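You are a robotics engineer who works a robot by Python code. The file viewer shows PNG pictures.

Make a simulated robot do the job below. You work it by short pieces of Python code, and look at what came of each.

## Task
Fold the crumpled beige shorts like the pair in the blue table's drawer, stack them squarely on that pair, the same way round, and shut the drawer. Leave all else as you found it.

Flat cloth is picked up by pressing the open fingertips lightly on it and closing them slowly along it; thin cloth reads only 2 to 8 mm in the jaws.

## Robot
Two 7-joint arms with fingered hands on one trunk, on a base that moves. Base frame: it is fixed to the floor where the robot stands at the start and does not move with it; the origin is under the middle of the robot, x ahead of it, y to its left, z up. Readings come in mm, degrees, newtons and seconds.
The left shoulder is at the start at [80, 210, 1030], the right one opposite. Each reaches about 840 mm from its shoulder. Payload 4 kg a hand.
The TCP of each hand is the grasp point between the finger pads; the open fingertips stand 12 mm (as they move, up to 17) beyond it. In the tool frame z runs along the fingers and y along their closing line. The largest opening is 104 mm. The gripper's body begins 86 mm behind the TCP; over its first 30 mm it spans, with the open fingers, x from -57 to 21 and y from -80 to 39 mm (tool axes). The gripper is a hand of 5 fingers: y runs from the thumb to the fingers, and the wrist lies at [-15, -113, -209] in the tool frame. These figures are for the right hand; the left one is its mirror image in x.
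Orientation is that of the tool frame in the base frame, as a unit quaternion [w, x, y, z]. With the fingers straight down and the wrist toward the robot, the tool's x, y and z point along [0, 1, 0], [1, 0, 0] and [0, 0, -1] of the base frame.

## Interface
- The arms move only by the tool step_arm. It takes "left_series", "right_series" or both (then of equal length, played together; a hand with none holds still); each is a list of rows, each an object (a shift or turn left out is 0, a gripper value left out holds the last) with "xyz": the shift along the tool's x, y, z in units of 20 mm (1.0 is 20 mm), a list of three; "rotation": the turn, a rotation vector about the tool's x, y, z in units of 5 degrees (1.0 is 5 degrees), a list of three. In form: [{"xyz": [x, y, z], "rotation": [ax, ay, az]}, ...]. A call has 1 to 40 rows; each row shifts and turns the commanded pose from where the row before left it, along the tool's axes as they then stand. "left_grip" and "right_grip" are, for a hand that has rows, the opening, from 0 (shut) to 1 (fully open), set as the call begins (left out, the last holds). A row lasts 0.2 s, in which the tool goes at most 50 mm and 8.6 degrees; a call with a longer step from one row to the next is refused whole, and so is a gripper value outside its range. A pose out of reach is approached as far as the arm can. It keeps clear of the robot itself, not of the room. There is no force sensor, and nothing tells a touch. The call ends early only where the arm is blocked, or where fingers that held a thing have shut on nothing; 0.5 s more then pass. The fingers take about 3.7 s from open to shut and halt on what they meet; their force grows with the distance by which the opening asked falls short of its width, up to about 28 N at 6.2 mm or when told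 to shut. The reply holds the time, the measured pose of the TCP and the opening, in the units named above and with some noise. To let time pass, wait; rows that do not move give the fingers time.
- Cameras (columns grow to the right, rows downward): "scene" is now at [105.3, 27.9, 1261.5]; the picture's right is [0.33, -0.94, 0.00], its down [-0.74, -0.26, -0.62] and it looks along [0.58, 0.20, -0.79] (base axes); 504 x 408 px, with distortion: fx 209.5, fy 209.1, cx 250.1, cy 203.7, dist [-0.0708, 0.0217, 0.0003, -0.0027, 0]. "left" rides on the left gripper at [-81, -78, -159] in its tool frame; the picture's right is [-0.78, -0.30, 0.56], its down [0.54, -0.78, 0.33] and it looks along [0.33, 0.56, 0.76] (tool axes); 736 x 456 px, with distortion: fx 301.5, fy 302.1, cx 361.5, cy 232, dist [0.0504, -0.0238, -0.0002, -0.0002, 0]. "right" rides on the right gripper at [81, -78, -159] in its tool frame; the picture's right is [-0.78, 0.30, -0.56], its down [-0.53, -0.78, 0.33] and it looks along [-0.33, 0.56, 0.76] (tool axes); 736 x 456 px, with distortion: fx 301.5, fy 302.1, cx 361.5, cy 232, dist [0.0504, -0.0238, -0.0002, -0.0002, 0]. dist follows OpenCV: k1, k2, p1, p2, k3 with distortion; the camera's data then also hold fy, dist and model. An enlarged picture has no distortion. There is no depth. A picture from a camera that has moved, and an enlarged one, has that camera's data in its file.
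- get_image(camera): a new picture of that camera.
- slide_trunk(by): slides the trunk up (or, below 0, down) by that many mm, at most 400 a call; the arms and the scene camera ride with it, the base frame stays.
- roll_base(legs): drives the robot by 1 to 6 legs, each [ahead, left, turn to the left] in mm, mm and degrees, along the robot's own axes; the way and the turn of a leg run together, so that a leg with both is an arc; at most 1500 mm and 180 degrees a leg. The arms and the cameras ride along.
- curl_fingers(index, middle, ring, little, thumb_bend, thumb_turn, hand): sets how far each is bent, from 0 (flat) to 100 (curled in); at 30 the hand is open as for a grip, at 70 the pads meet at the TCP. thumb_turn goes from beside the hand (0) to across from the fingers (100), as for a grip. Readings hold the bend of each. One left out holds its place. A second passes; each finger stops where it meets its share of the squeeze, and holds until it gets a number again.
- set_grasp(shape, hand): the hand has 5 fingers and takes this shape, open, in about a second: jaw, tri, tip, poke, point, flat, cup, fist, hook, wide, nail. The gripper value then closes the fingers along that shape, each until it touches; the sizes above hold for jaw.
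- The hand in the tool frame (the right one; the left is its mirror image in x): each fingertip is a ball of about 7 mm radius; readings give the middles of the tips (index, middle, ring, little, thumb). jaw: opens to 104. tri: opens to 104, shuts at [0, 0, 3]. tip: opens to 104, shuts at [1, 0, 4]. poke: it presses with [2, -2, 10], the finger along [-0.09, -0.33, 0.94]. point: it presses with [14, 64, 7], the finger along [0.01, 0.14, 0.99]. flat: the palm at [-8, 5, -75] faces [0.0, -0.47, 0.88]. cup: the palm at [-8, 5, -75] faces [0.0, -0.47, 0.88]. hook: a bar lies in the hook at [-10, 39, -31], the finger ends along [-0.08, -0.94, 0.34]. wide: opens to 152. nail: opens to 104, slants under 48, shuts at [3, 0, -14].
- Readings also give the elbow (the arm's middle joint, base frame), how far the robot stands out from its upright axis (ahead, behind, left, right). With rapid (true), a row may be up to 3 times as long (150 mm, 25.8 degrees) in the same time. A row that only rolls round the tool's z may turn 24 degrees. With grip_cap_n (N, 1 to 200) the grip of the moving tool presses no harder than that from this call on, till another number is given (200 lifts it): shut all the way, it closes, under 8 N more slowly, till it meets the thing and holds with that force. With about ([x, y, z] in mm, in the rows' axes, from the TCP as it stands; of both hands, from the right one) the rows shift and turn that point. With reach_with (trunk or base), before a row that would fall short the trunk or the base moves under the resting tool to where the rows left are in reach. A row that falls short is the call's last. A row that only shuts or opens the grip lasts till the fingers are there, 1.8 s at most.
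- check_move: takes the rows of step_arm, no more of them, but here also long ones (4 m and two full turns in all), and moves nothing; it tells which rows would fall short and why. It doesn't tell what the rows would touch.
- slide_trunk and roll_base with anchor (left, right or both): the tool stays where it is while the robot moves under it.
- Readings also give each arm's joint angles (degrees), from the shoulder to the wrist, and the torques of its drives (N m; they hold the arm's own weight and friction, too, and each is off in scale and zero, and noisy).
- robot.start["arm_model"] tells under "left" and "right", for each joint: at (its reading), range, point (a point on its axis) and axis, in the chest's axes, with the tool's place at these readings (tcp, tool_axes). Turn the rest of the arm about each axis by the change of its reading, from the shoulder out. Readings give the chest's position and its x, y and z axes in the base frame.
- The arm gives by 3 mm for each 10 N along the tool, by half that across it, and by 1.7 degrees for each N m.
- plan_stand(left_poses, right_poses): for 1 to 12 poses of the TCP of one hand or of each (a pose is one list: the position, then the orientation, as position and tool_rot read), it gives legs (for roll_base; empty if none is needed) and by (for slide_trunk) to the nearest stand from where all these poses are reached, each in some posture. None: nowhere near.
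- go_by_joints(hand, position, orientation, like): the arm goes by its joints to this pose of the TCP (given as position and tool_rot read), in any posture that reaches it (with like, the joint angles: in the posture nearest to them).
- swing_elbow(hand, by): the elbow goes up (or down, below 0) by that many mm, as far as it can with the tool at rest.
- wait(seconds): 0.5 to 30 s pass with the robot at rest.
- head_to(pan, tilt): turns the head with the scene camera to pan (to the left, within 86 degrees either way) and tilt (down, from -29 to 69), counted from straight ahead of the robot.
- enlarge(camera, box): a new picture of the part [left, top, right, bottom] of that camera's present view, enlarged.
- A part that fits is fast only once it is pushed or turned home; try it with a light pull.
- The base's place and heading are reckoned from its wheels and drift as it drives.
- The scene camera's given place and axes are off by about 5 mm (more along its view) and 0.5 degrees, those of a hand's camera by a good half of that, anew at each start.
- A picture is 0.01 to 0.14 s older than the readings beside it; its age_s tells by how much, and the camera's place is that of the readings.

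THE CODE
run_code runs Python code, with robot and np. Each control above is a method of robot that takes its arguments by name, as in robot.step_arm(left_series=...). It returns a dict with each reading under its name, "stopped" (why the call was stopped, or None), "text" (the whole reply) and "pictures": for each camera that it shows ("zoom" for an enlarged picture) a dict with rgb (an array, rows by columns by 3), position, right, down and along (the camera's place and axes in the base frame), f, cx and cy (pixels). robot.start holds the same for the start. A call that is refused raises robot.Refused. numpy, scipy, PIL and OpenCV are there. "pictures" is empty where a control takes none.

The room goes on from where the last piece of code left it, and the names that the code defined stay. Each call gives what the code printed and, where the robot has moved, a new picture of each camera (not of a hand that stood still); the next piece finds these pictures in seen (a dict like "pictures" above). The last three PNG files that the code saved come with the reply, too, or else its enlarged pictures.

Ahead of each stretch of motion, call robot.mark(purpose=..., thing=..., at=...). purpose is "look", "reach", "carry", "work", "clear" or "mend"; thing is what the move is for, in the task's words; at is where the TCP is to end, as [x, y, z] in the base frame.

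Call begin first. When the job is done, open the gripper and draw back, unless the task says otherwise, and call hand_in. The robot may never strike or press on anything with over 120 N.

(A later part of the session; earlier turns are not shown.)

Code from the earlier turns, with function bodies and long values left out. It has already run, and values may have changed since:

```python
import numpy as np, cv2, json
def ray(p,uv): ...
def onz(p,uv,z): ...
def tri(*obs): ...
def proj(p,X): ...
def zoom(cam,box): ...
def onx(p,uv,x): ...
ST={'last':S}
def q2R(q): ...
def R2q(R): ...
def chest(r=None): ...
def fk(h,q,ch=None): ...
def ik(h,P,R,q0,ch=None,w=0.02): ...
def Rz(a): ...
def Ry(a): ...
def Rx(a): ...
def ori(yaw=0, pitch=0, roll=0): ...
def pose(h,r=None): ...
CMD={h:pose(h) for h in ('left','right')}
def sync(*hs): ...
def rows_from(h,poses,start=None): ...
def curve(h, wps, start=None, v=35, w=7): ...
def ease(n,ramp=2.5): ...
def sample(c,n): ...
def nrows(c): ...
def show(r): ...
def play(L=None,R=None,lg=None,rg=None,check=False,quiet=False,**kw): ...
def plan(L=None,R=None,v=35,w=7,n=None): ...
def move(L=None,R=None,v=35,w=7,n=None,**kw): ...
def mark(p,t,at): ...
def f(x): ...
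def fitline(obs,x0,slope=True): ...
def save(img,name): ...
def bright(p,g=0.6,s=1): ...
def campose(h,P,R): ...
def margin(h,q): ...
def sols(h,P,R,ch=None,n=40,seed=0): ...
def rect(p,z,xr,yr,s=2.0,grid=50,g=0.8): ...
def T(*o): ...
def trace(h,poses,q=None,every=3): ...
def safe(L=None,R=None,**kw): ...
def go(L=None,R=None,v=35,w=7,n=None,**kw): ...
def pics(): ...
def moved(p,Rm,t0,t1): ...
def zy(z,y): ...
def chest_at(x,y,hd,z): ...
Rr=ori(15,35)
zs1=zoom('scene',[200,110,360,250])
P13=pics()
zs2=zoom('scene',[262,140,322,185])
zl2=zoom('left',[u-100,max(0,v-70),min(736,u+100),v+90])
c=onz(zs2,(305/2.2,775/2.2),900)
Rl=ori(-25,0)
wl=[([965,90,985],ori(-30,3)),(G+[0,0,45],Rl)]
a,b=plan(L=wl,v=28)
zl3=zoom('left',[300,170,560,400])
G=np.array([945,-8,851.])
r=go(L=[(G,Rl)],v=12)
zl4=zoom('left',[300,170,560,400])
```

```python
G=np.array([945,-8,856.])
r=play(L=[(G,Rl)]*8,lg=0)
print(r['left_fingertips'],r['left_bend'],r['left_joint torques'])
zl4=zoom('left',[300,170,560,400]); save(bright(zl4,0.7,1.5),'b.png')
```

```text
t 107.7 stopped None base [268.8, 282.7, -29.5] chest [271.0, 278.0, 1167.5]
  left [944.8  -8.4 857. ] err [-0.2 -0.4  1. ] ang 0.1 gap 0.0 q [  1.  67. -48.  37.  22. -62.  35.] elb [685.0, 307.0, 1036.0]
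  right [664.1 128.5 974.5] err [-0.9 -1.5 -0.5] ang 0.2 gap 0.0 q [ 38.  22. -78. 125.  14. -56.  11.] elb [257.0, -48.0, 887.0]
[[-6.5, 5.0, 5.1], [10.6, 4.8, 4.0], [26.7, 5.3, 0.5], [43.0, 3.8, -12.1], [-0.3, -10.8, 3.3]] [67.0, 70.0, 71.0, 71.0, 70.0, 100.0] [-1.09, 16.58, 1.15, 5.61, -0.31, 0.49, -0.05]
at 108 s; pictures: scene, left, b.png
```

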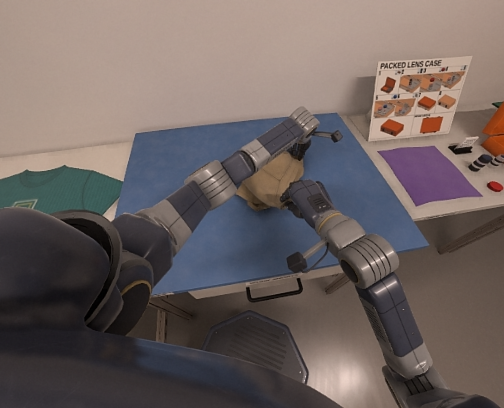

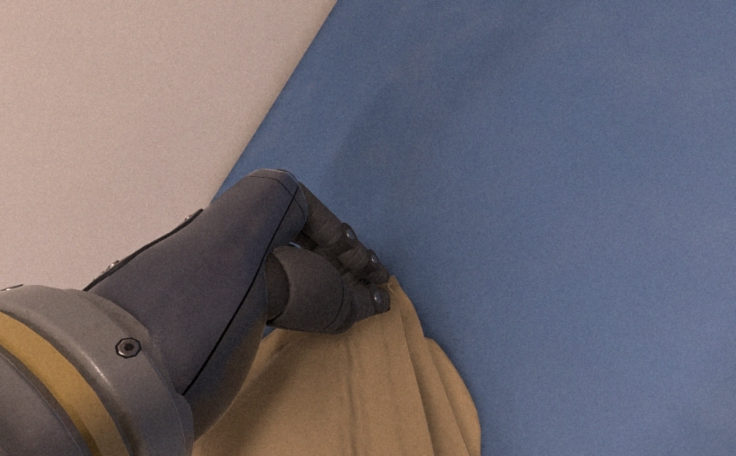

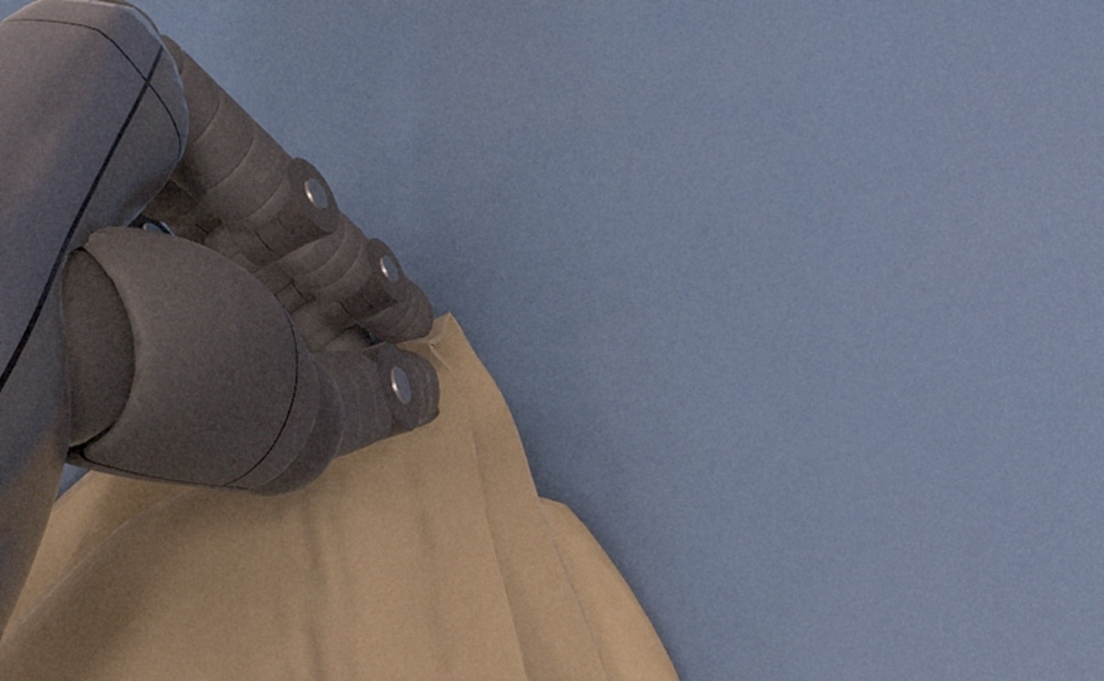

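```python
wl=[([944,-4,900],Rl),([965,70,1050],ori(-22,5))]
wr=[([662,132,990],Rr),([648,150,1050],Rr)]
mark('work','beige shorts (lift by the waist)',wl[-1][0])
a,b=plan(L=wl,R=wr,v=18)
print([int(np.linalg.norm(x[0]-y[0])) for x,y in zip(a,b)])
r=safe(a,b)
print(r['left_fingertips'],r['left_bend'])
```

```text
[333, 331, 328, 325, 323, 322, 321, 320, 320, 320, 321, 322, 324, 326, 326]
t 112.7 stopped None base [268.8, 282.7, -29.5] chest [271.4, 278.2, 1167.0]
  left [ 964.    69.9 1050.4] err [-1.  -0.1  0.4] ang 0.3 gap 0.0 q [ 13.  77. -42.  59.  26. -85.  30.] elb [723.0, 355.0, 1087.0]
  right [ 647.7  149.9 1049.3] err [-0.3 -0.1 -0.7] ang 0.2 gap 0.0 q [ 18.  39. -62. 132.  15. -74.  27.] elb [344.0, -87.0, 927.0]
[[-7.7, 2.0, 4.2], [7.4, 4.5, 4.3], [26.5, 0.2, 1.2], [42.9, 1.5, -12.3], [0.9, -6.7, 4.0]] [70.0, 71.0, 72.0, 72.0, 70.0, 100.0]
at 113 s; pictures: scene, right, left
```

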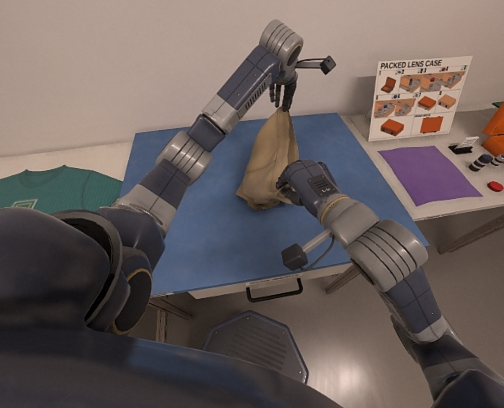

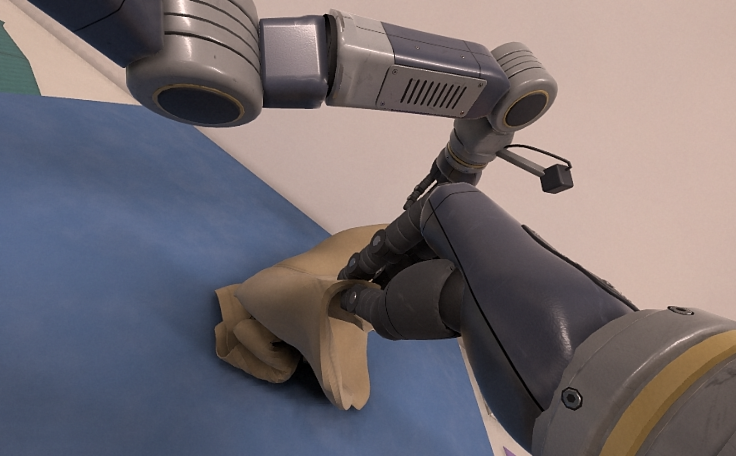

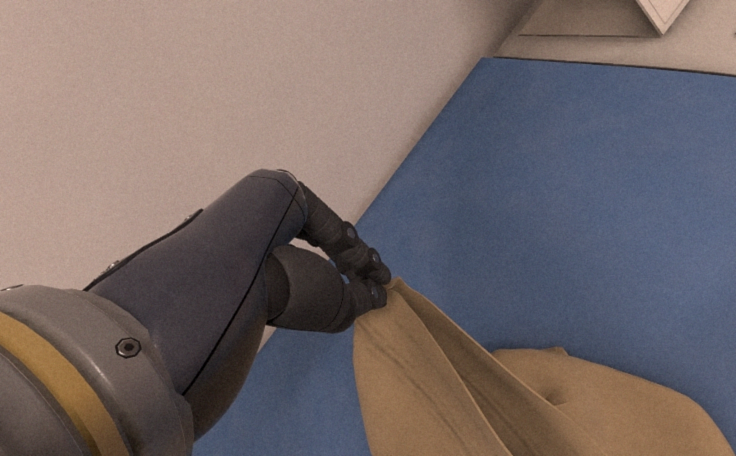

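```python
zl4=zoom('left',[320,230,470,360]); save(bright(zl4,0.6,1.4),'a.png')
zr4=zoom('right',[200,210,440,420]); save(bright(zr4,0.6,1.6),'b.png')
zs4=zoom('scene',[225,85,335,220]); save(bright(zs4,0.7,2.2),'c.png')
```

```text
at 113 s; pictures: a.png, b.png, c.png
```

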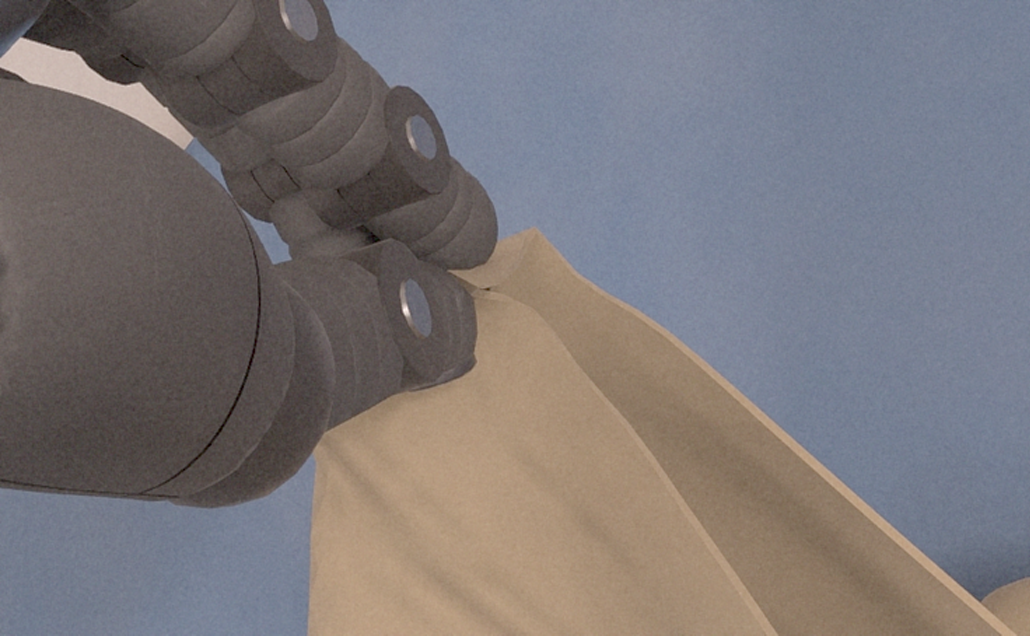

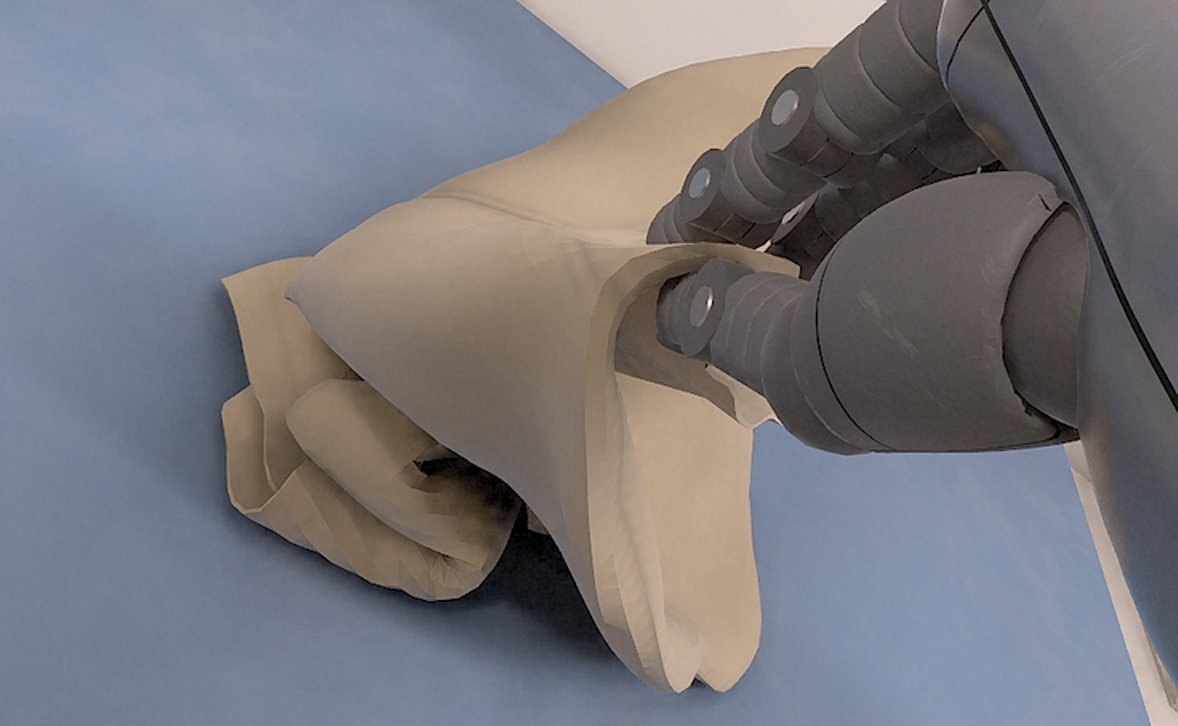

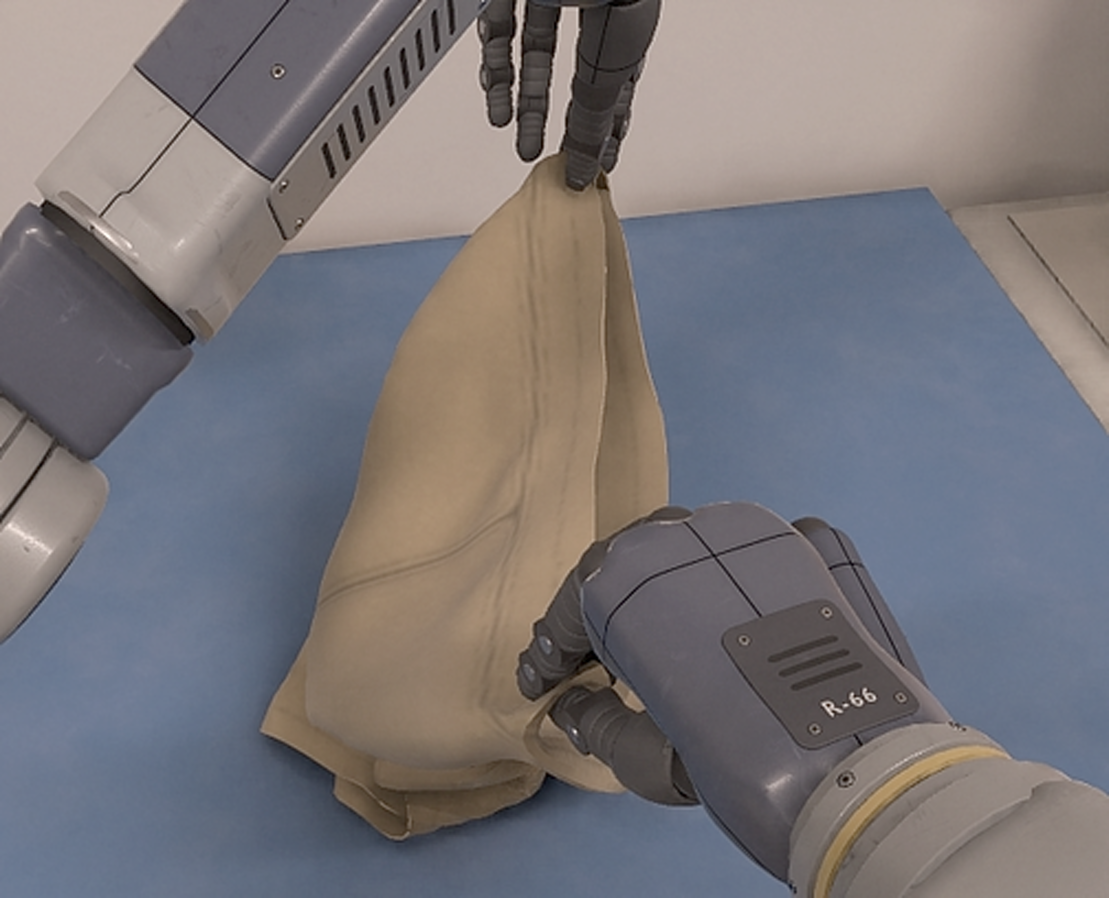

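```python
wl=[([972,180,1220],ori(-18,8)),([975,300,1375],ori(-12,12))]
wr=[([640,215,1220],ori(17,35)),([632,300,1375],ori(20,35))]
mark('work','beige shorts (lift by the waist)',wl[-1][0])
a,b=plan(L=wl,R=wr,v=22)
print([int(np.linalg.norm(x[0]-y[0])) for x,y in zip(a,b)])
trace('left',a,every=100); trace('right',b,every=100)
r=safe(a,b)
print(r['left_fingertips'],r['left_bend'])
```

```text
[327, 327, 327, 328, 329, 330, 330, 331, 332, 333, 334, 335, 336, 336, 338, 339, 340, 341, 342, 342, 342]
   [ 965.2   72.2 1053.7] [ 14.  78. -42.  58.  26. -85.  30.] e 0.0 elb [ 724.  355. 1088.] wr [ 849.  135. 1252.]
   [ 975.  300. 1375.] [  31.  118.  -26.   39.   35. -102.   10.] e 0.0 elb [ 715.  435. 1291.] wr [ 827.  347. 1556.]
   [ 647.8  151.1 1053.7] [ 16.  40. -61. 131.  16. -75.  28.] e 0.0 elb [353. -90. 931.] wr [ 446.   81. 1160.]
   [ 632.  300. 1375.] [ -29.  109.  -35.   88.   39. -105.   39.] e 0.0 elb [ 523.   41. 1251.] wr [ 437.  213. 1481.]
left hand would fall short: row 19, 20, 21 (row 19: the arm would meet the robot's body; short by 8.0 mm and 0.0 degrees; the last pose is in reach with the trunk moved by 50.0 mm; with reach_with the robot looks for a place from which the rows are in reach)
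left fingertips at the last pose, as now bent (base frame): [[975.0, 292.0, 1372.0], [979.0, 305.0, 1373.0], [979.0, 325.0, 1375.0], [982.0, 341.0, 1388.0], [968.0, 301.0, 1370.0]]
right fingertips at the last pose, as now bent (base frame): [[636.0, 308.0, 1374.0], [640.0, 289.0, 1373.0], [640.0, 274.0, 1375.0], [641.0, 257.0, 1386.0], [629.0, 298.0, 1370.0]]
Traceback (most recent call last):
  File "code52", line 8, in <module>
    r=safe(a,b)
  File "code32", line 9, in safe
    print(t); raise RuntimeError('not in reach')
              ^^^^^^^^^^^^^^^^^^^^^^^^^^^^^^^^^^
RuntimeError: not in reach
at 113 s; pictures: scene
```

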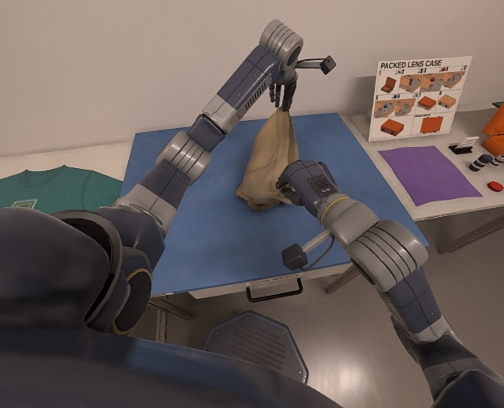

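```python
wl=[([972,180,1210],ori(-20,15)),([975,300,1355],ori(-15,26))]
wr=[([640,215,1210],ori(17,35)),([632,300,1355],ori(20,35))]
mark('work','beige shorts (lift by the waist)',wl[-1][0])
a,b=plan(L=wl,R=wr,v=22)
r=safe(a,b)
print(r['left_fingertips'],r['left_bend'])
```

```text
t 117.2 stopped None base [268.8, 282.7, -29.5] chest [271.7, 279.7, 1167.5]
  left [ 974.   300.1 1355.5] err [-1.   0.1  0.5] ang 0.3 gap 0.0 q [ 37. 103. -23.  67.  35. -97.  15.] elb [733.0, 471.0, 1219.0]
  right [ 632.4  300.2 1354.4] err [ 0.4  0.2 -0.6] ang 0.3 gap 0.0 q [ -28.  106.  -35.   92.   38. -106.   41.] elb [527.0, 40.0, 1235.0]
[[-7.7, 2.0, 4.2], [7.4, 4.5, 4.3], [26.5, 0.2, 1.2], [42.9, 1.5, -12.3], [0.9, -6.7, 4.0]] [70.0, 71.0, 72.0, 72.0, 70.0, 100.0]
at 117 s; pictures: scene, right, left
```

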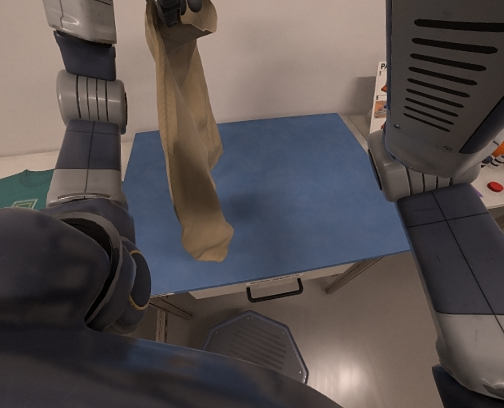

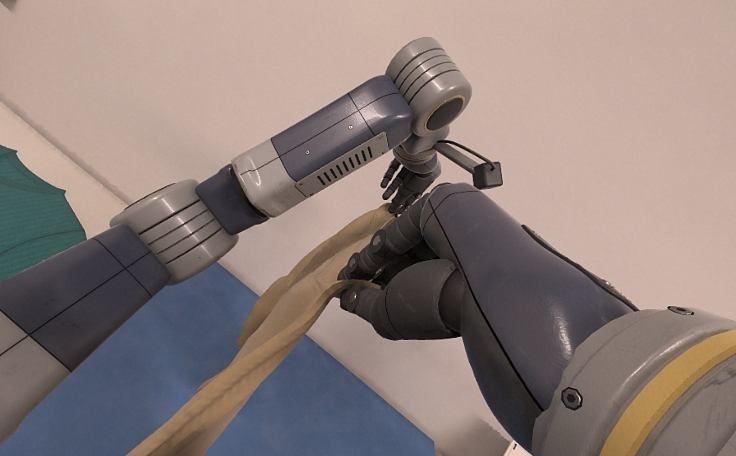

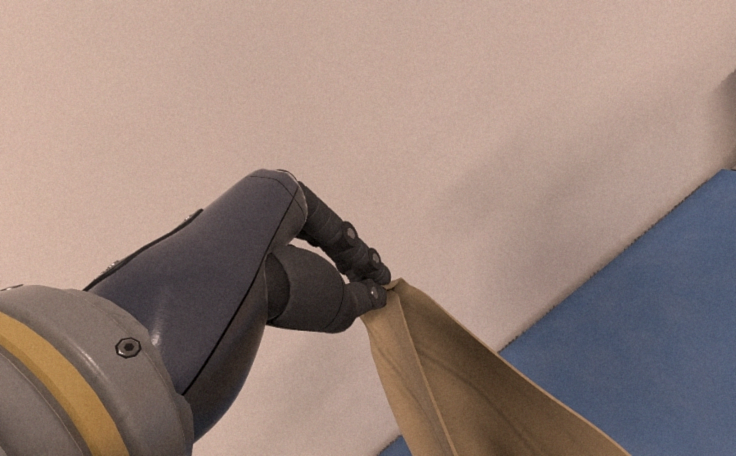

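```python
zs4=zoom('scene',[120,110,280,275]); save(bright(zs4,0.6,2.2),'a.png')
zs5=zoom('scene',[110,0,260,130]); save(bright(zs5,0.6,2.2),'b.png')
zr4=zoom('right',[110,180,430,456]); save(bright(zr4,0.6,1.6),'c.png')
```

```text
at 121 s; pictures: a.png, b.png, c.png
```

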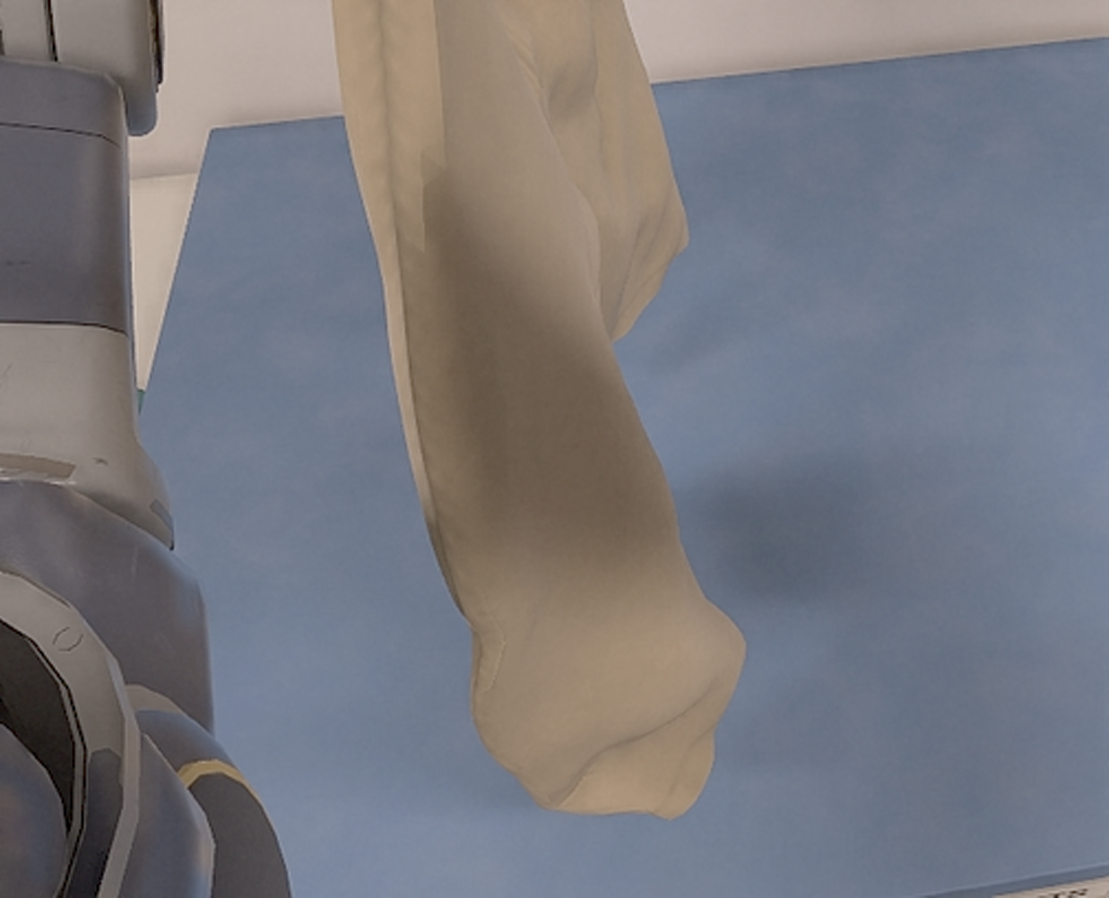

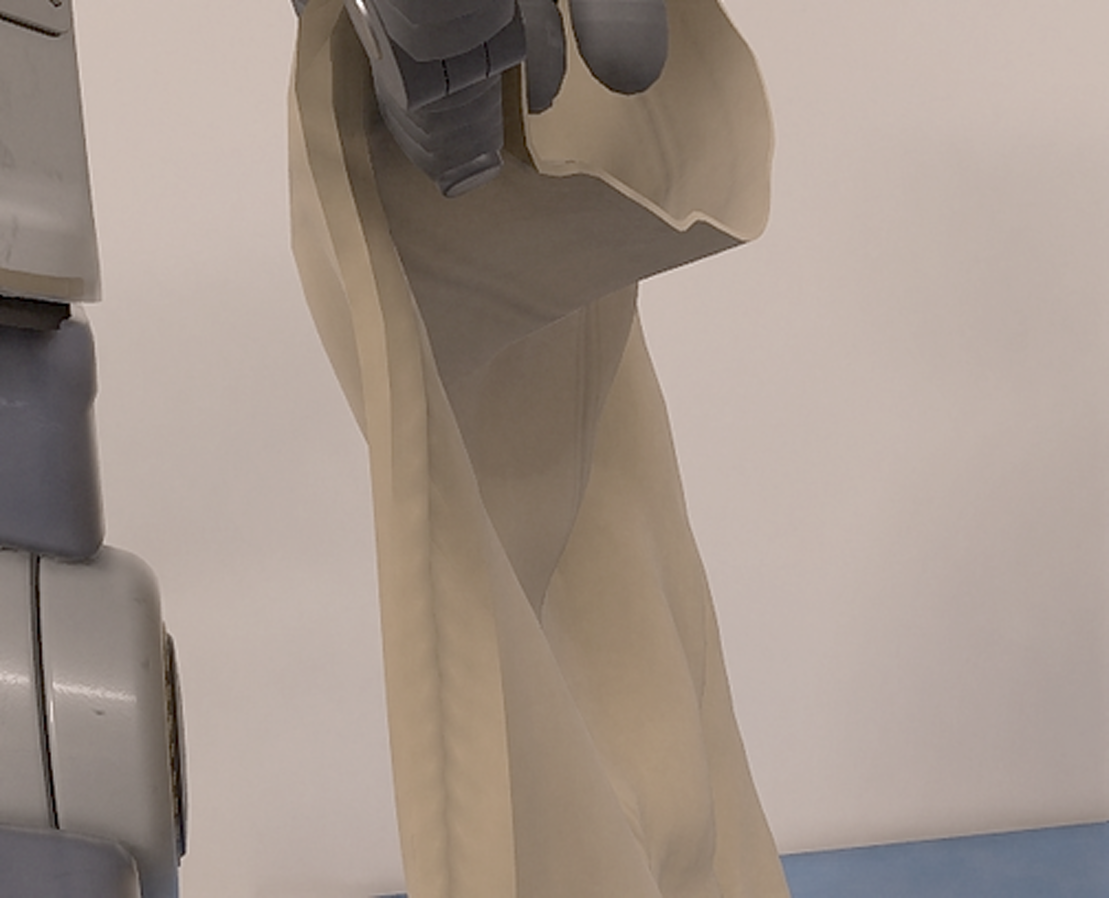

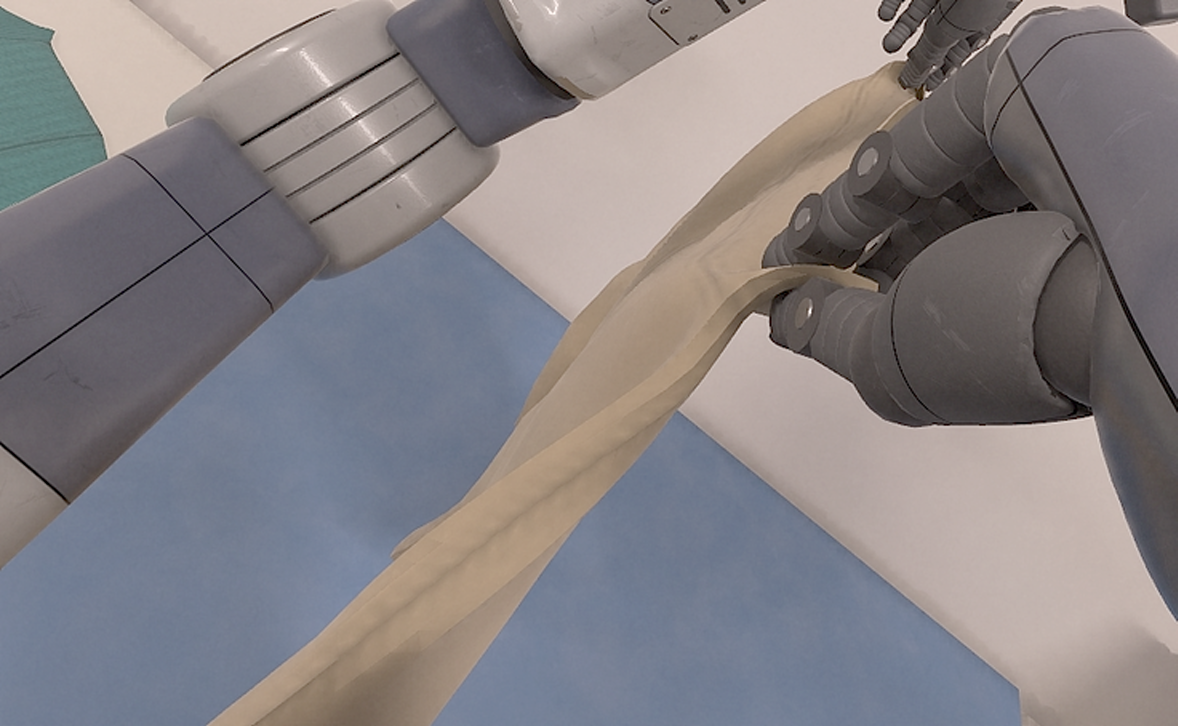

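```python
def ony(p,uv,y):
    o,v=ray(p,uv); return o+v*(y-o[1])/v[1]
for uv in [(550,808),(680,817),(745,650),(470,620),(688,240),(615,340)]:
    uv=(uv[0]/2.2,uv[1]/2.2)
    print([onz(zs4,uv,z) for z in (842,900,960)])
print(zs4['position'])
zs6=zoom('scene',[165,195,255,275]); save(bright(zs6,0.6,2.2),'a.png')
P14=pics(); save(bright(P14['right'],0.7,1.5),'b.png')
print(proj(P14['right'],[[560,300,900],[600,300,1000],[1050,300,900],[800,300,900]]))
```

```text
[array([589. , 369.7, 842. ]), array([566.3, 357.7, 900. ]), array([542.8, 345.3, 960. ])]
[array([575.5, 303.7, 842. ]), array([554.2, 298.6, 900. ]), array([532.1, 293.3, 960. ])]
[array([666.6, 262.1, 842. ]), array([635.7, 261.4, 900. ]), array([603.8, 260.6, 960. ])]
[array([706.5, 416.2, 842. ]), array([671.4, 399.3, 900. ]), array([635.1, 381.8, 960. ])]
[array([1009.9,  273.4,  842. ]), array([943. , 271.5, 900. ]), array([873.8, 269.5, 960. ])]
[array([915.6, 329. , 842. ]), array([858.6, 321.3, 900. ]), array([799.6, 313.3, 960. ])]
[ 372.3  255.1 1394.9]
[[ 50.9 622.7]
 [100.5 568.3]
 [274.8 341.7]
 [200.6 434.9]]
at 125 s; pictures: a.png, b.png
```

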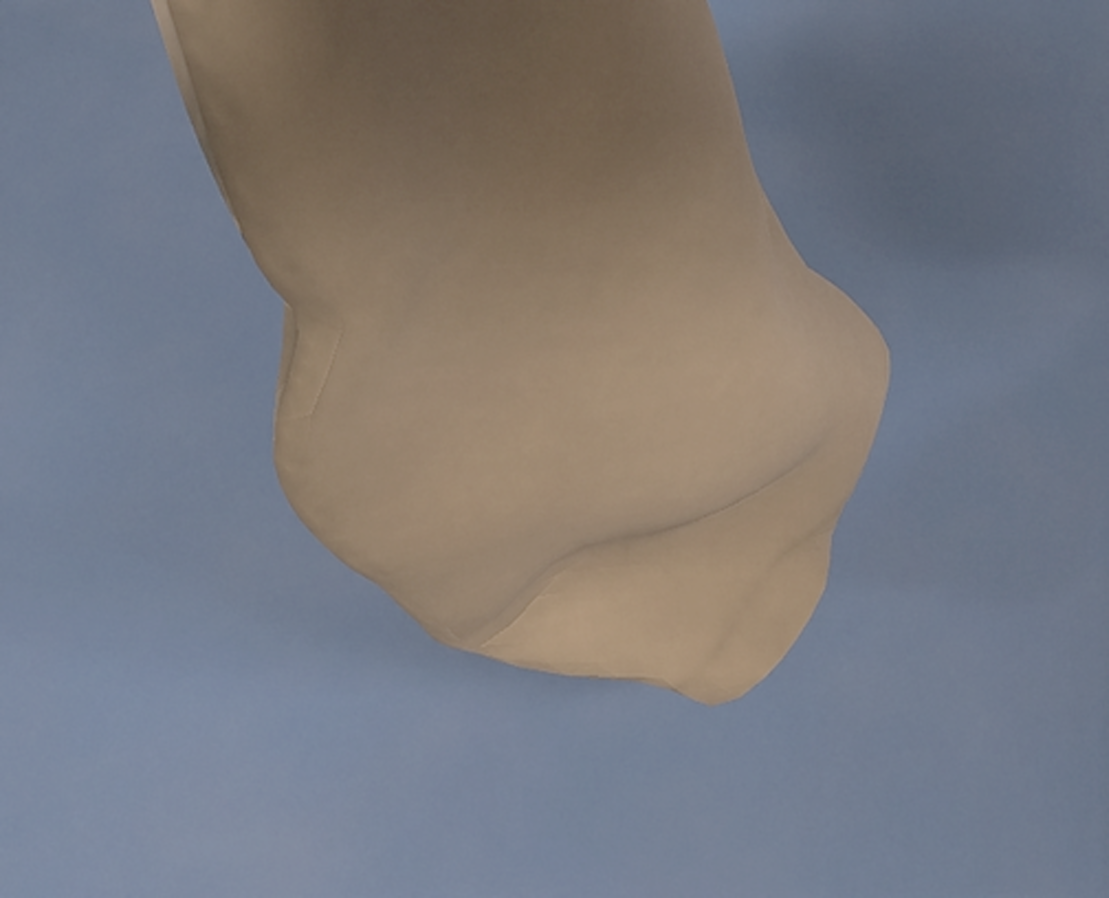

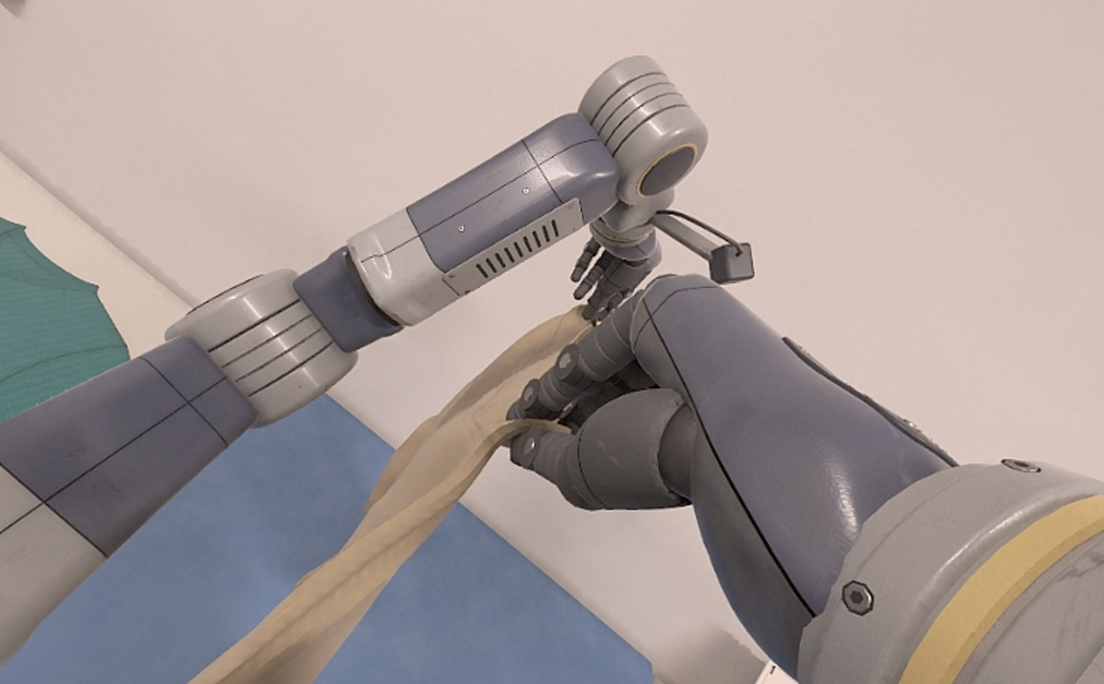

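```python
prof=[(345,1335),(320,1300),(230,1215),(110,1095),(-10,965)]
yl=[-12,-14,-18,-24,-30]; pl_=[26,25,22,18,15]
wl=[([977,y,z],ori(a_,b_)) for (y,z),a_,b_ in zip(prof,yl,pl_)]
wr=[([632,y,z],ori(20,38)) for (y,z) in prof]
mark('work','beige shorts (lay flat)',wr[-1][0])
a,b=plan(L=wl,R=wr,v=26)
print(len(a)); trace('left',a,every=7); trace('right',b,every=7)
r=safe(a,b)
zs4=zoom('scene',[130,110,400,290]); save(bright(zs4,0.7,2.2),'a.png')
```

```text
25
   [ 975.3  308.2 1353.9] [ 38. 103. -23.  67.  35. -97.  15.] e 0.0 elb [ 734.  475. 1216.] wr [ 792.  372. 1492.]
   [ 977.   264.9 1246.5] [ 37.  87. -29.  80.  32. -95.  20.] e 0.0 elb [ 738.  468. 1134.] wr [ 802.  332. 1394.]
   [ 977.   139.4 1125.2] [ 25.  75. -39.  77.  24. -84.  27.] e 0.0 elb [ 728.  413. 1075.] wr [ 821.  220. 1286.]
   [977.   19.9 998.4] [ 12.  69. -45.  59.  19. -66.  31.] e 0.0 elb [ 707.  353. 1044.] wr [ 838.  112. 1169.]
   [977. -10. 965.] [  7.  68. -46.  51.  19. -59.  31.] e 0.0 elb [ 701.  333. 1043.] wr [ 843.   85. 1138.]
   [ 632.   308.2 1353.9] [ -29.  106.  -36.   91.   37. -105.   41.] e 0.0 elb [ 528.   44. 1234.] wr [ 436.  221. 1459.]
   [ 632.   264.8 1246.5] [ -17.   86.  -41.  115.   32. -101.   46.] e 0.0 elb [ 524.  -20. 1133.] wr [ 432.  176. 1341.]
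   [ 632.   139.4 1125.2] [ 14.  51. -44. 133.  35. -82.  24.] e 0.0 elb [ 389. -108.  969.] wr [ 432.   51. 1220.]
   [632.   19.9 998.4] [ 47.  15. -48. 124.  56. -68. -29.] e 0.0 elb [236.  -8. 874.] wr [ 432.  -69. 1093.]
   [632. -10. 965.] [ 51.  11. -46. 118.  61. -69. -42.] e 0.0 elb [228.  13. 870.] wr [ 432.  -99. 1060.]
t 130.5 stopped None base [268.8, 282.7, -29.5] chest [270.9, 277.9, 1166.3]
  left [975.8 -11.  966. ] err [-1.2 -1.   1. ] ang 0.2 gap 0.0 q [  8.  68. -46.  52.  19. -60.  32.] elb [701.0, 335.0, 1043.0]
  right [631.2 -11.  964. ] err [-0.8 -1.  -1. ] ang 0.3 gap 0.0 q [ 57.  11. -52. 119.  62. -68. -41.] elb [221.0, 10.0, 870.0]
at 131 s; pictures: scene, right, left, a.png
```

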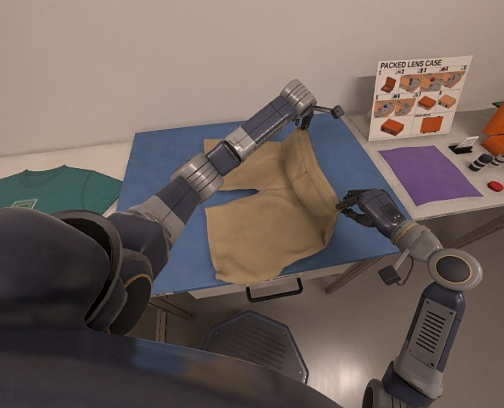

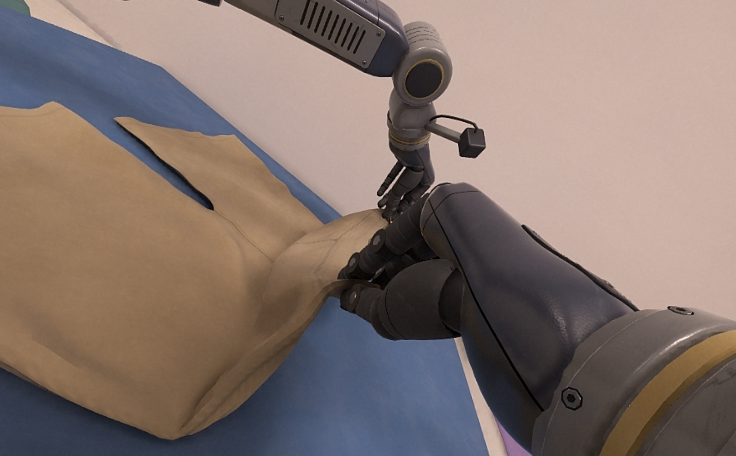

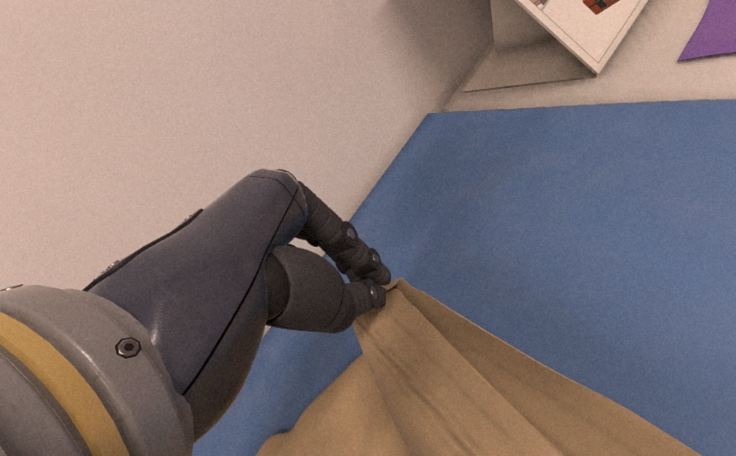

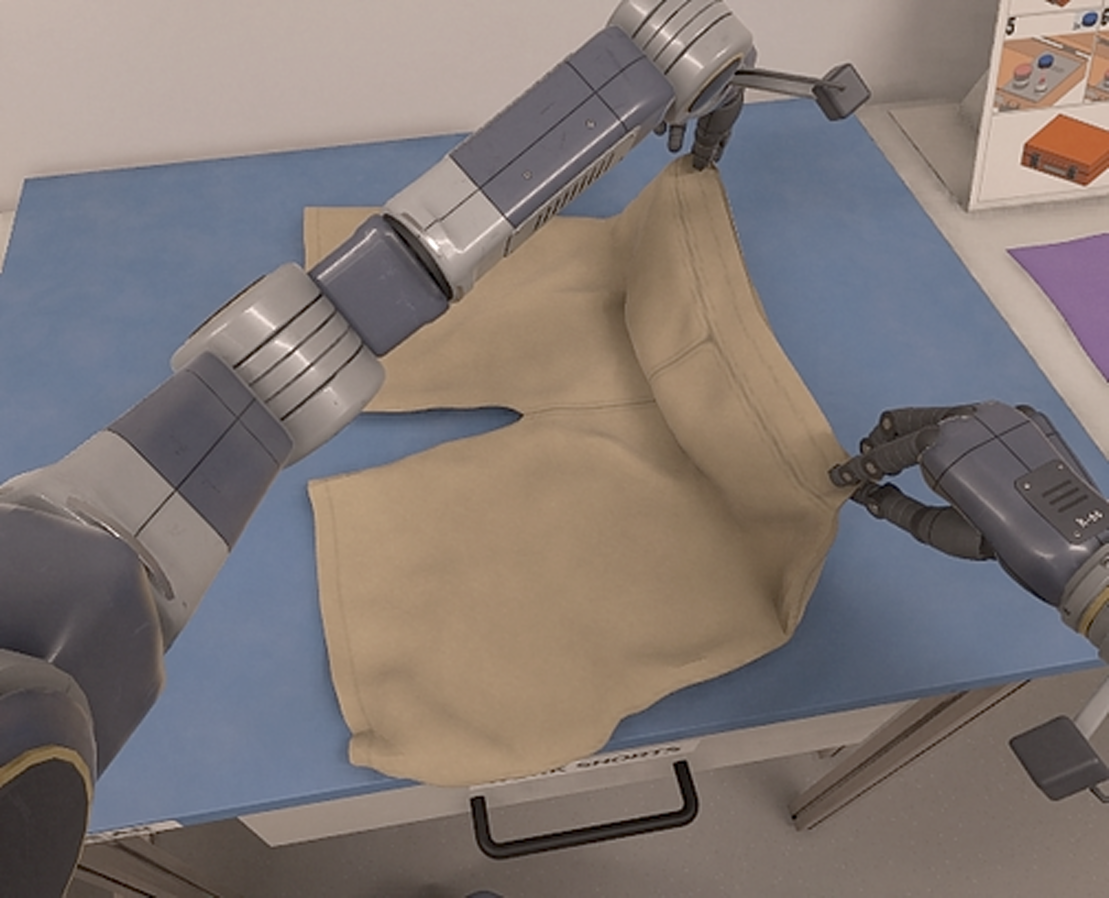

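```python
save(rect(zs4,845,(470,1230),(-250,550),s=1.4,g=0.8),'a.png')
```

```text
at 131 s; pictures: a.png
```

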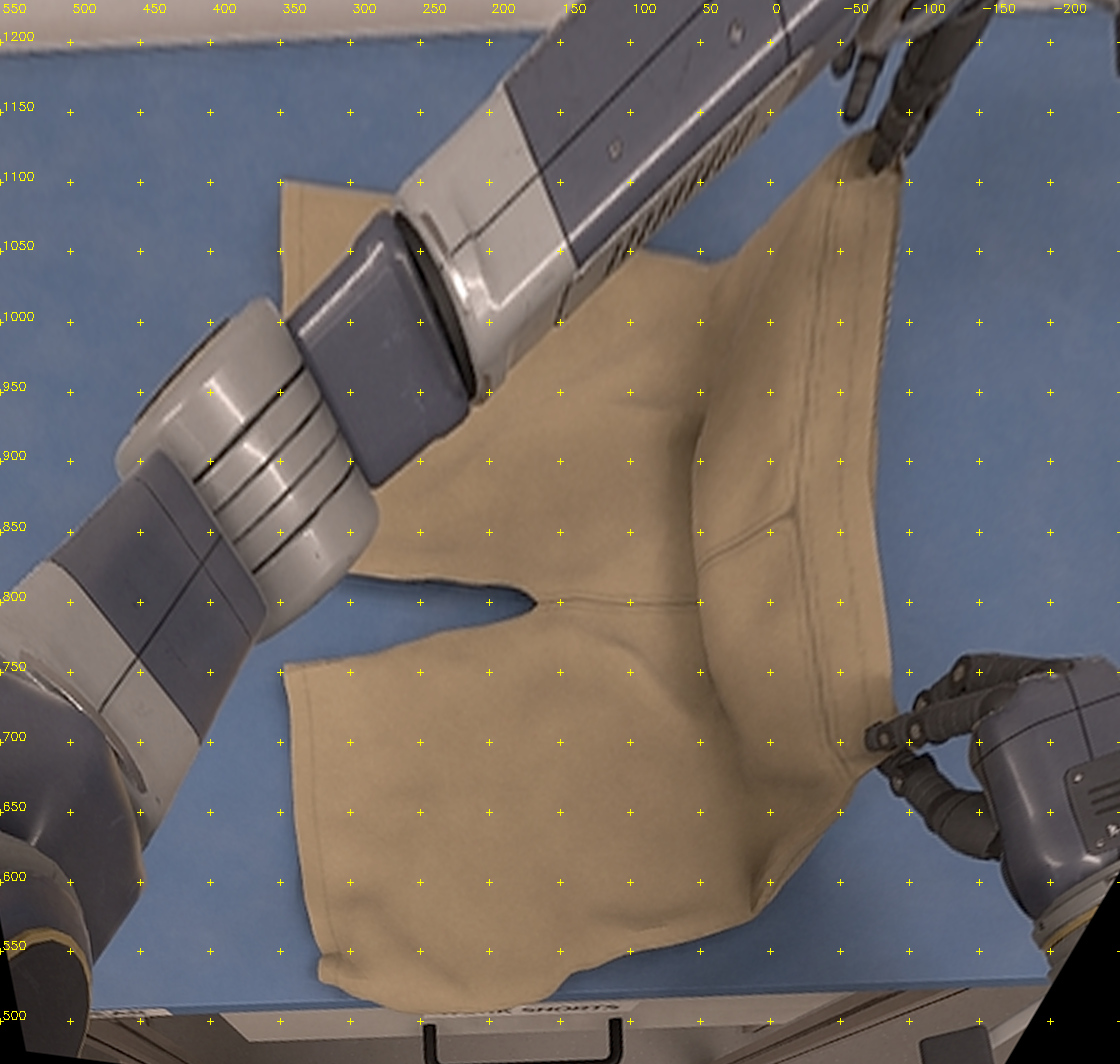

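```python
def leg_to(x,y,hd):
    x0,y0,h0=ST['last']['robot x, y, heading']; t=hd-h0
    v=Rz(-(h0+t/2))[:2,:2]@np.array([x-x0,y-y0]); s=np.sinc(np.radians(t/2)/np.pi)
    return [float(v[0]/s),float(v[1]/s),float(t)]
mark('work','beige shorts (lay flat)',[630,-125,866])
cl,cr=CMD['left'],CMD['right']
r=robot.roll_base(legs=[leg_to(310,90,-12)],anchor='both'); ST['last']=r; show(r); sync()
r=robot.head_to(pan=12,tilt=58); ST['last']=r
wl=[([980,-80,895],ori(-34,13)),([982,-128,866],ori(-36,12))]
wr=[([631,-80,895],ori(24,39)),([630,-128,868],ori(26,40))]
a,b=plan(L=wl,R=wr,v=18)
trace('left',a,every=100); trace('right',b,every=100)
r=safe(a,b)
zs4=zoom('scene',[90,110,400,300]); save(rect(zs4,845,(470,1230),(-250,550),s=1.4,g=0.8),'a.png')
```

```text
t 133.4 stopped None base [279.2, 183.2, -20.7] chest [283.6, 182.1, 1166.3]
  left [975.3 -10.5 965.6] err [-1.7 -0.5  0.6] ang 0.2 gap 0.0 q [ 11.  64. -47.  64.  23. -63.  26.] elb [691.0, 318.0, 1021.0]
  right [630.9 -10.2 963.9] err [-1.1 -0.2 -1.1] ang 0.3 gap 0.0 q [ 56. -19. -48. 135.  44. -73. -50.] elb [241.0, 62.0, 887.0]
   [975.5 -12.5 962.9] [ 10.  64. -47.  63.  23. -62.  26.] e 0.0 elb [ 691.  316. 1021.] wr [ 842.   82. 1136.]
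   [ 982. -128.  866.] [-13.  72. -46.  18.  29. -37.  18.] e 0.0 elb [ 671.  204. 1060.] wr [ 866.  -25. 1047.]
   [630.9 -12.2 961.2] [ 56. -19. -48. 135.  44. -73. -50.] e 0.0 elb [242.  60. 886.] wr [ 431. -101. 1056.]
   [ 630. -128.  868.] [ 66.  -4. -33. 106.  73. -83. -75.] e 0.0 elb [268.  -6. 868.] wr [ 438. -239.  955.]
t 137.6 stopped None base [279.2, 183.3, -20.7] chest [283.4, 181.5, 1166.3]
  left [ 980.9 -129.3  866. ] err [-1.1 -1.3  0. ] ang 0.4 gap 0.0 q [-13.  71. -44.  19.  28. -38.  19.] elb [670.0, 206.0, 1057.0]
  right [ 630.7 -128.8  867.6] err [ 0.7 -0.8 -0.4] ang 0.3 gap 0.0 q [ 63.  -4. -31. 106.  73. -83. -75.] elb [267.0, -5.0, 868.0]
at 138 s; pictures: scene, right, left, a.png
```

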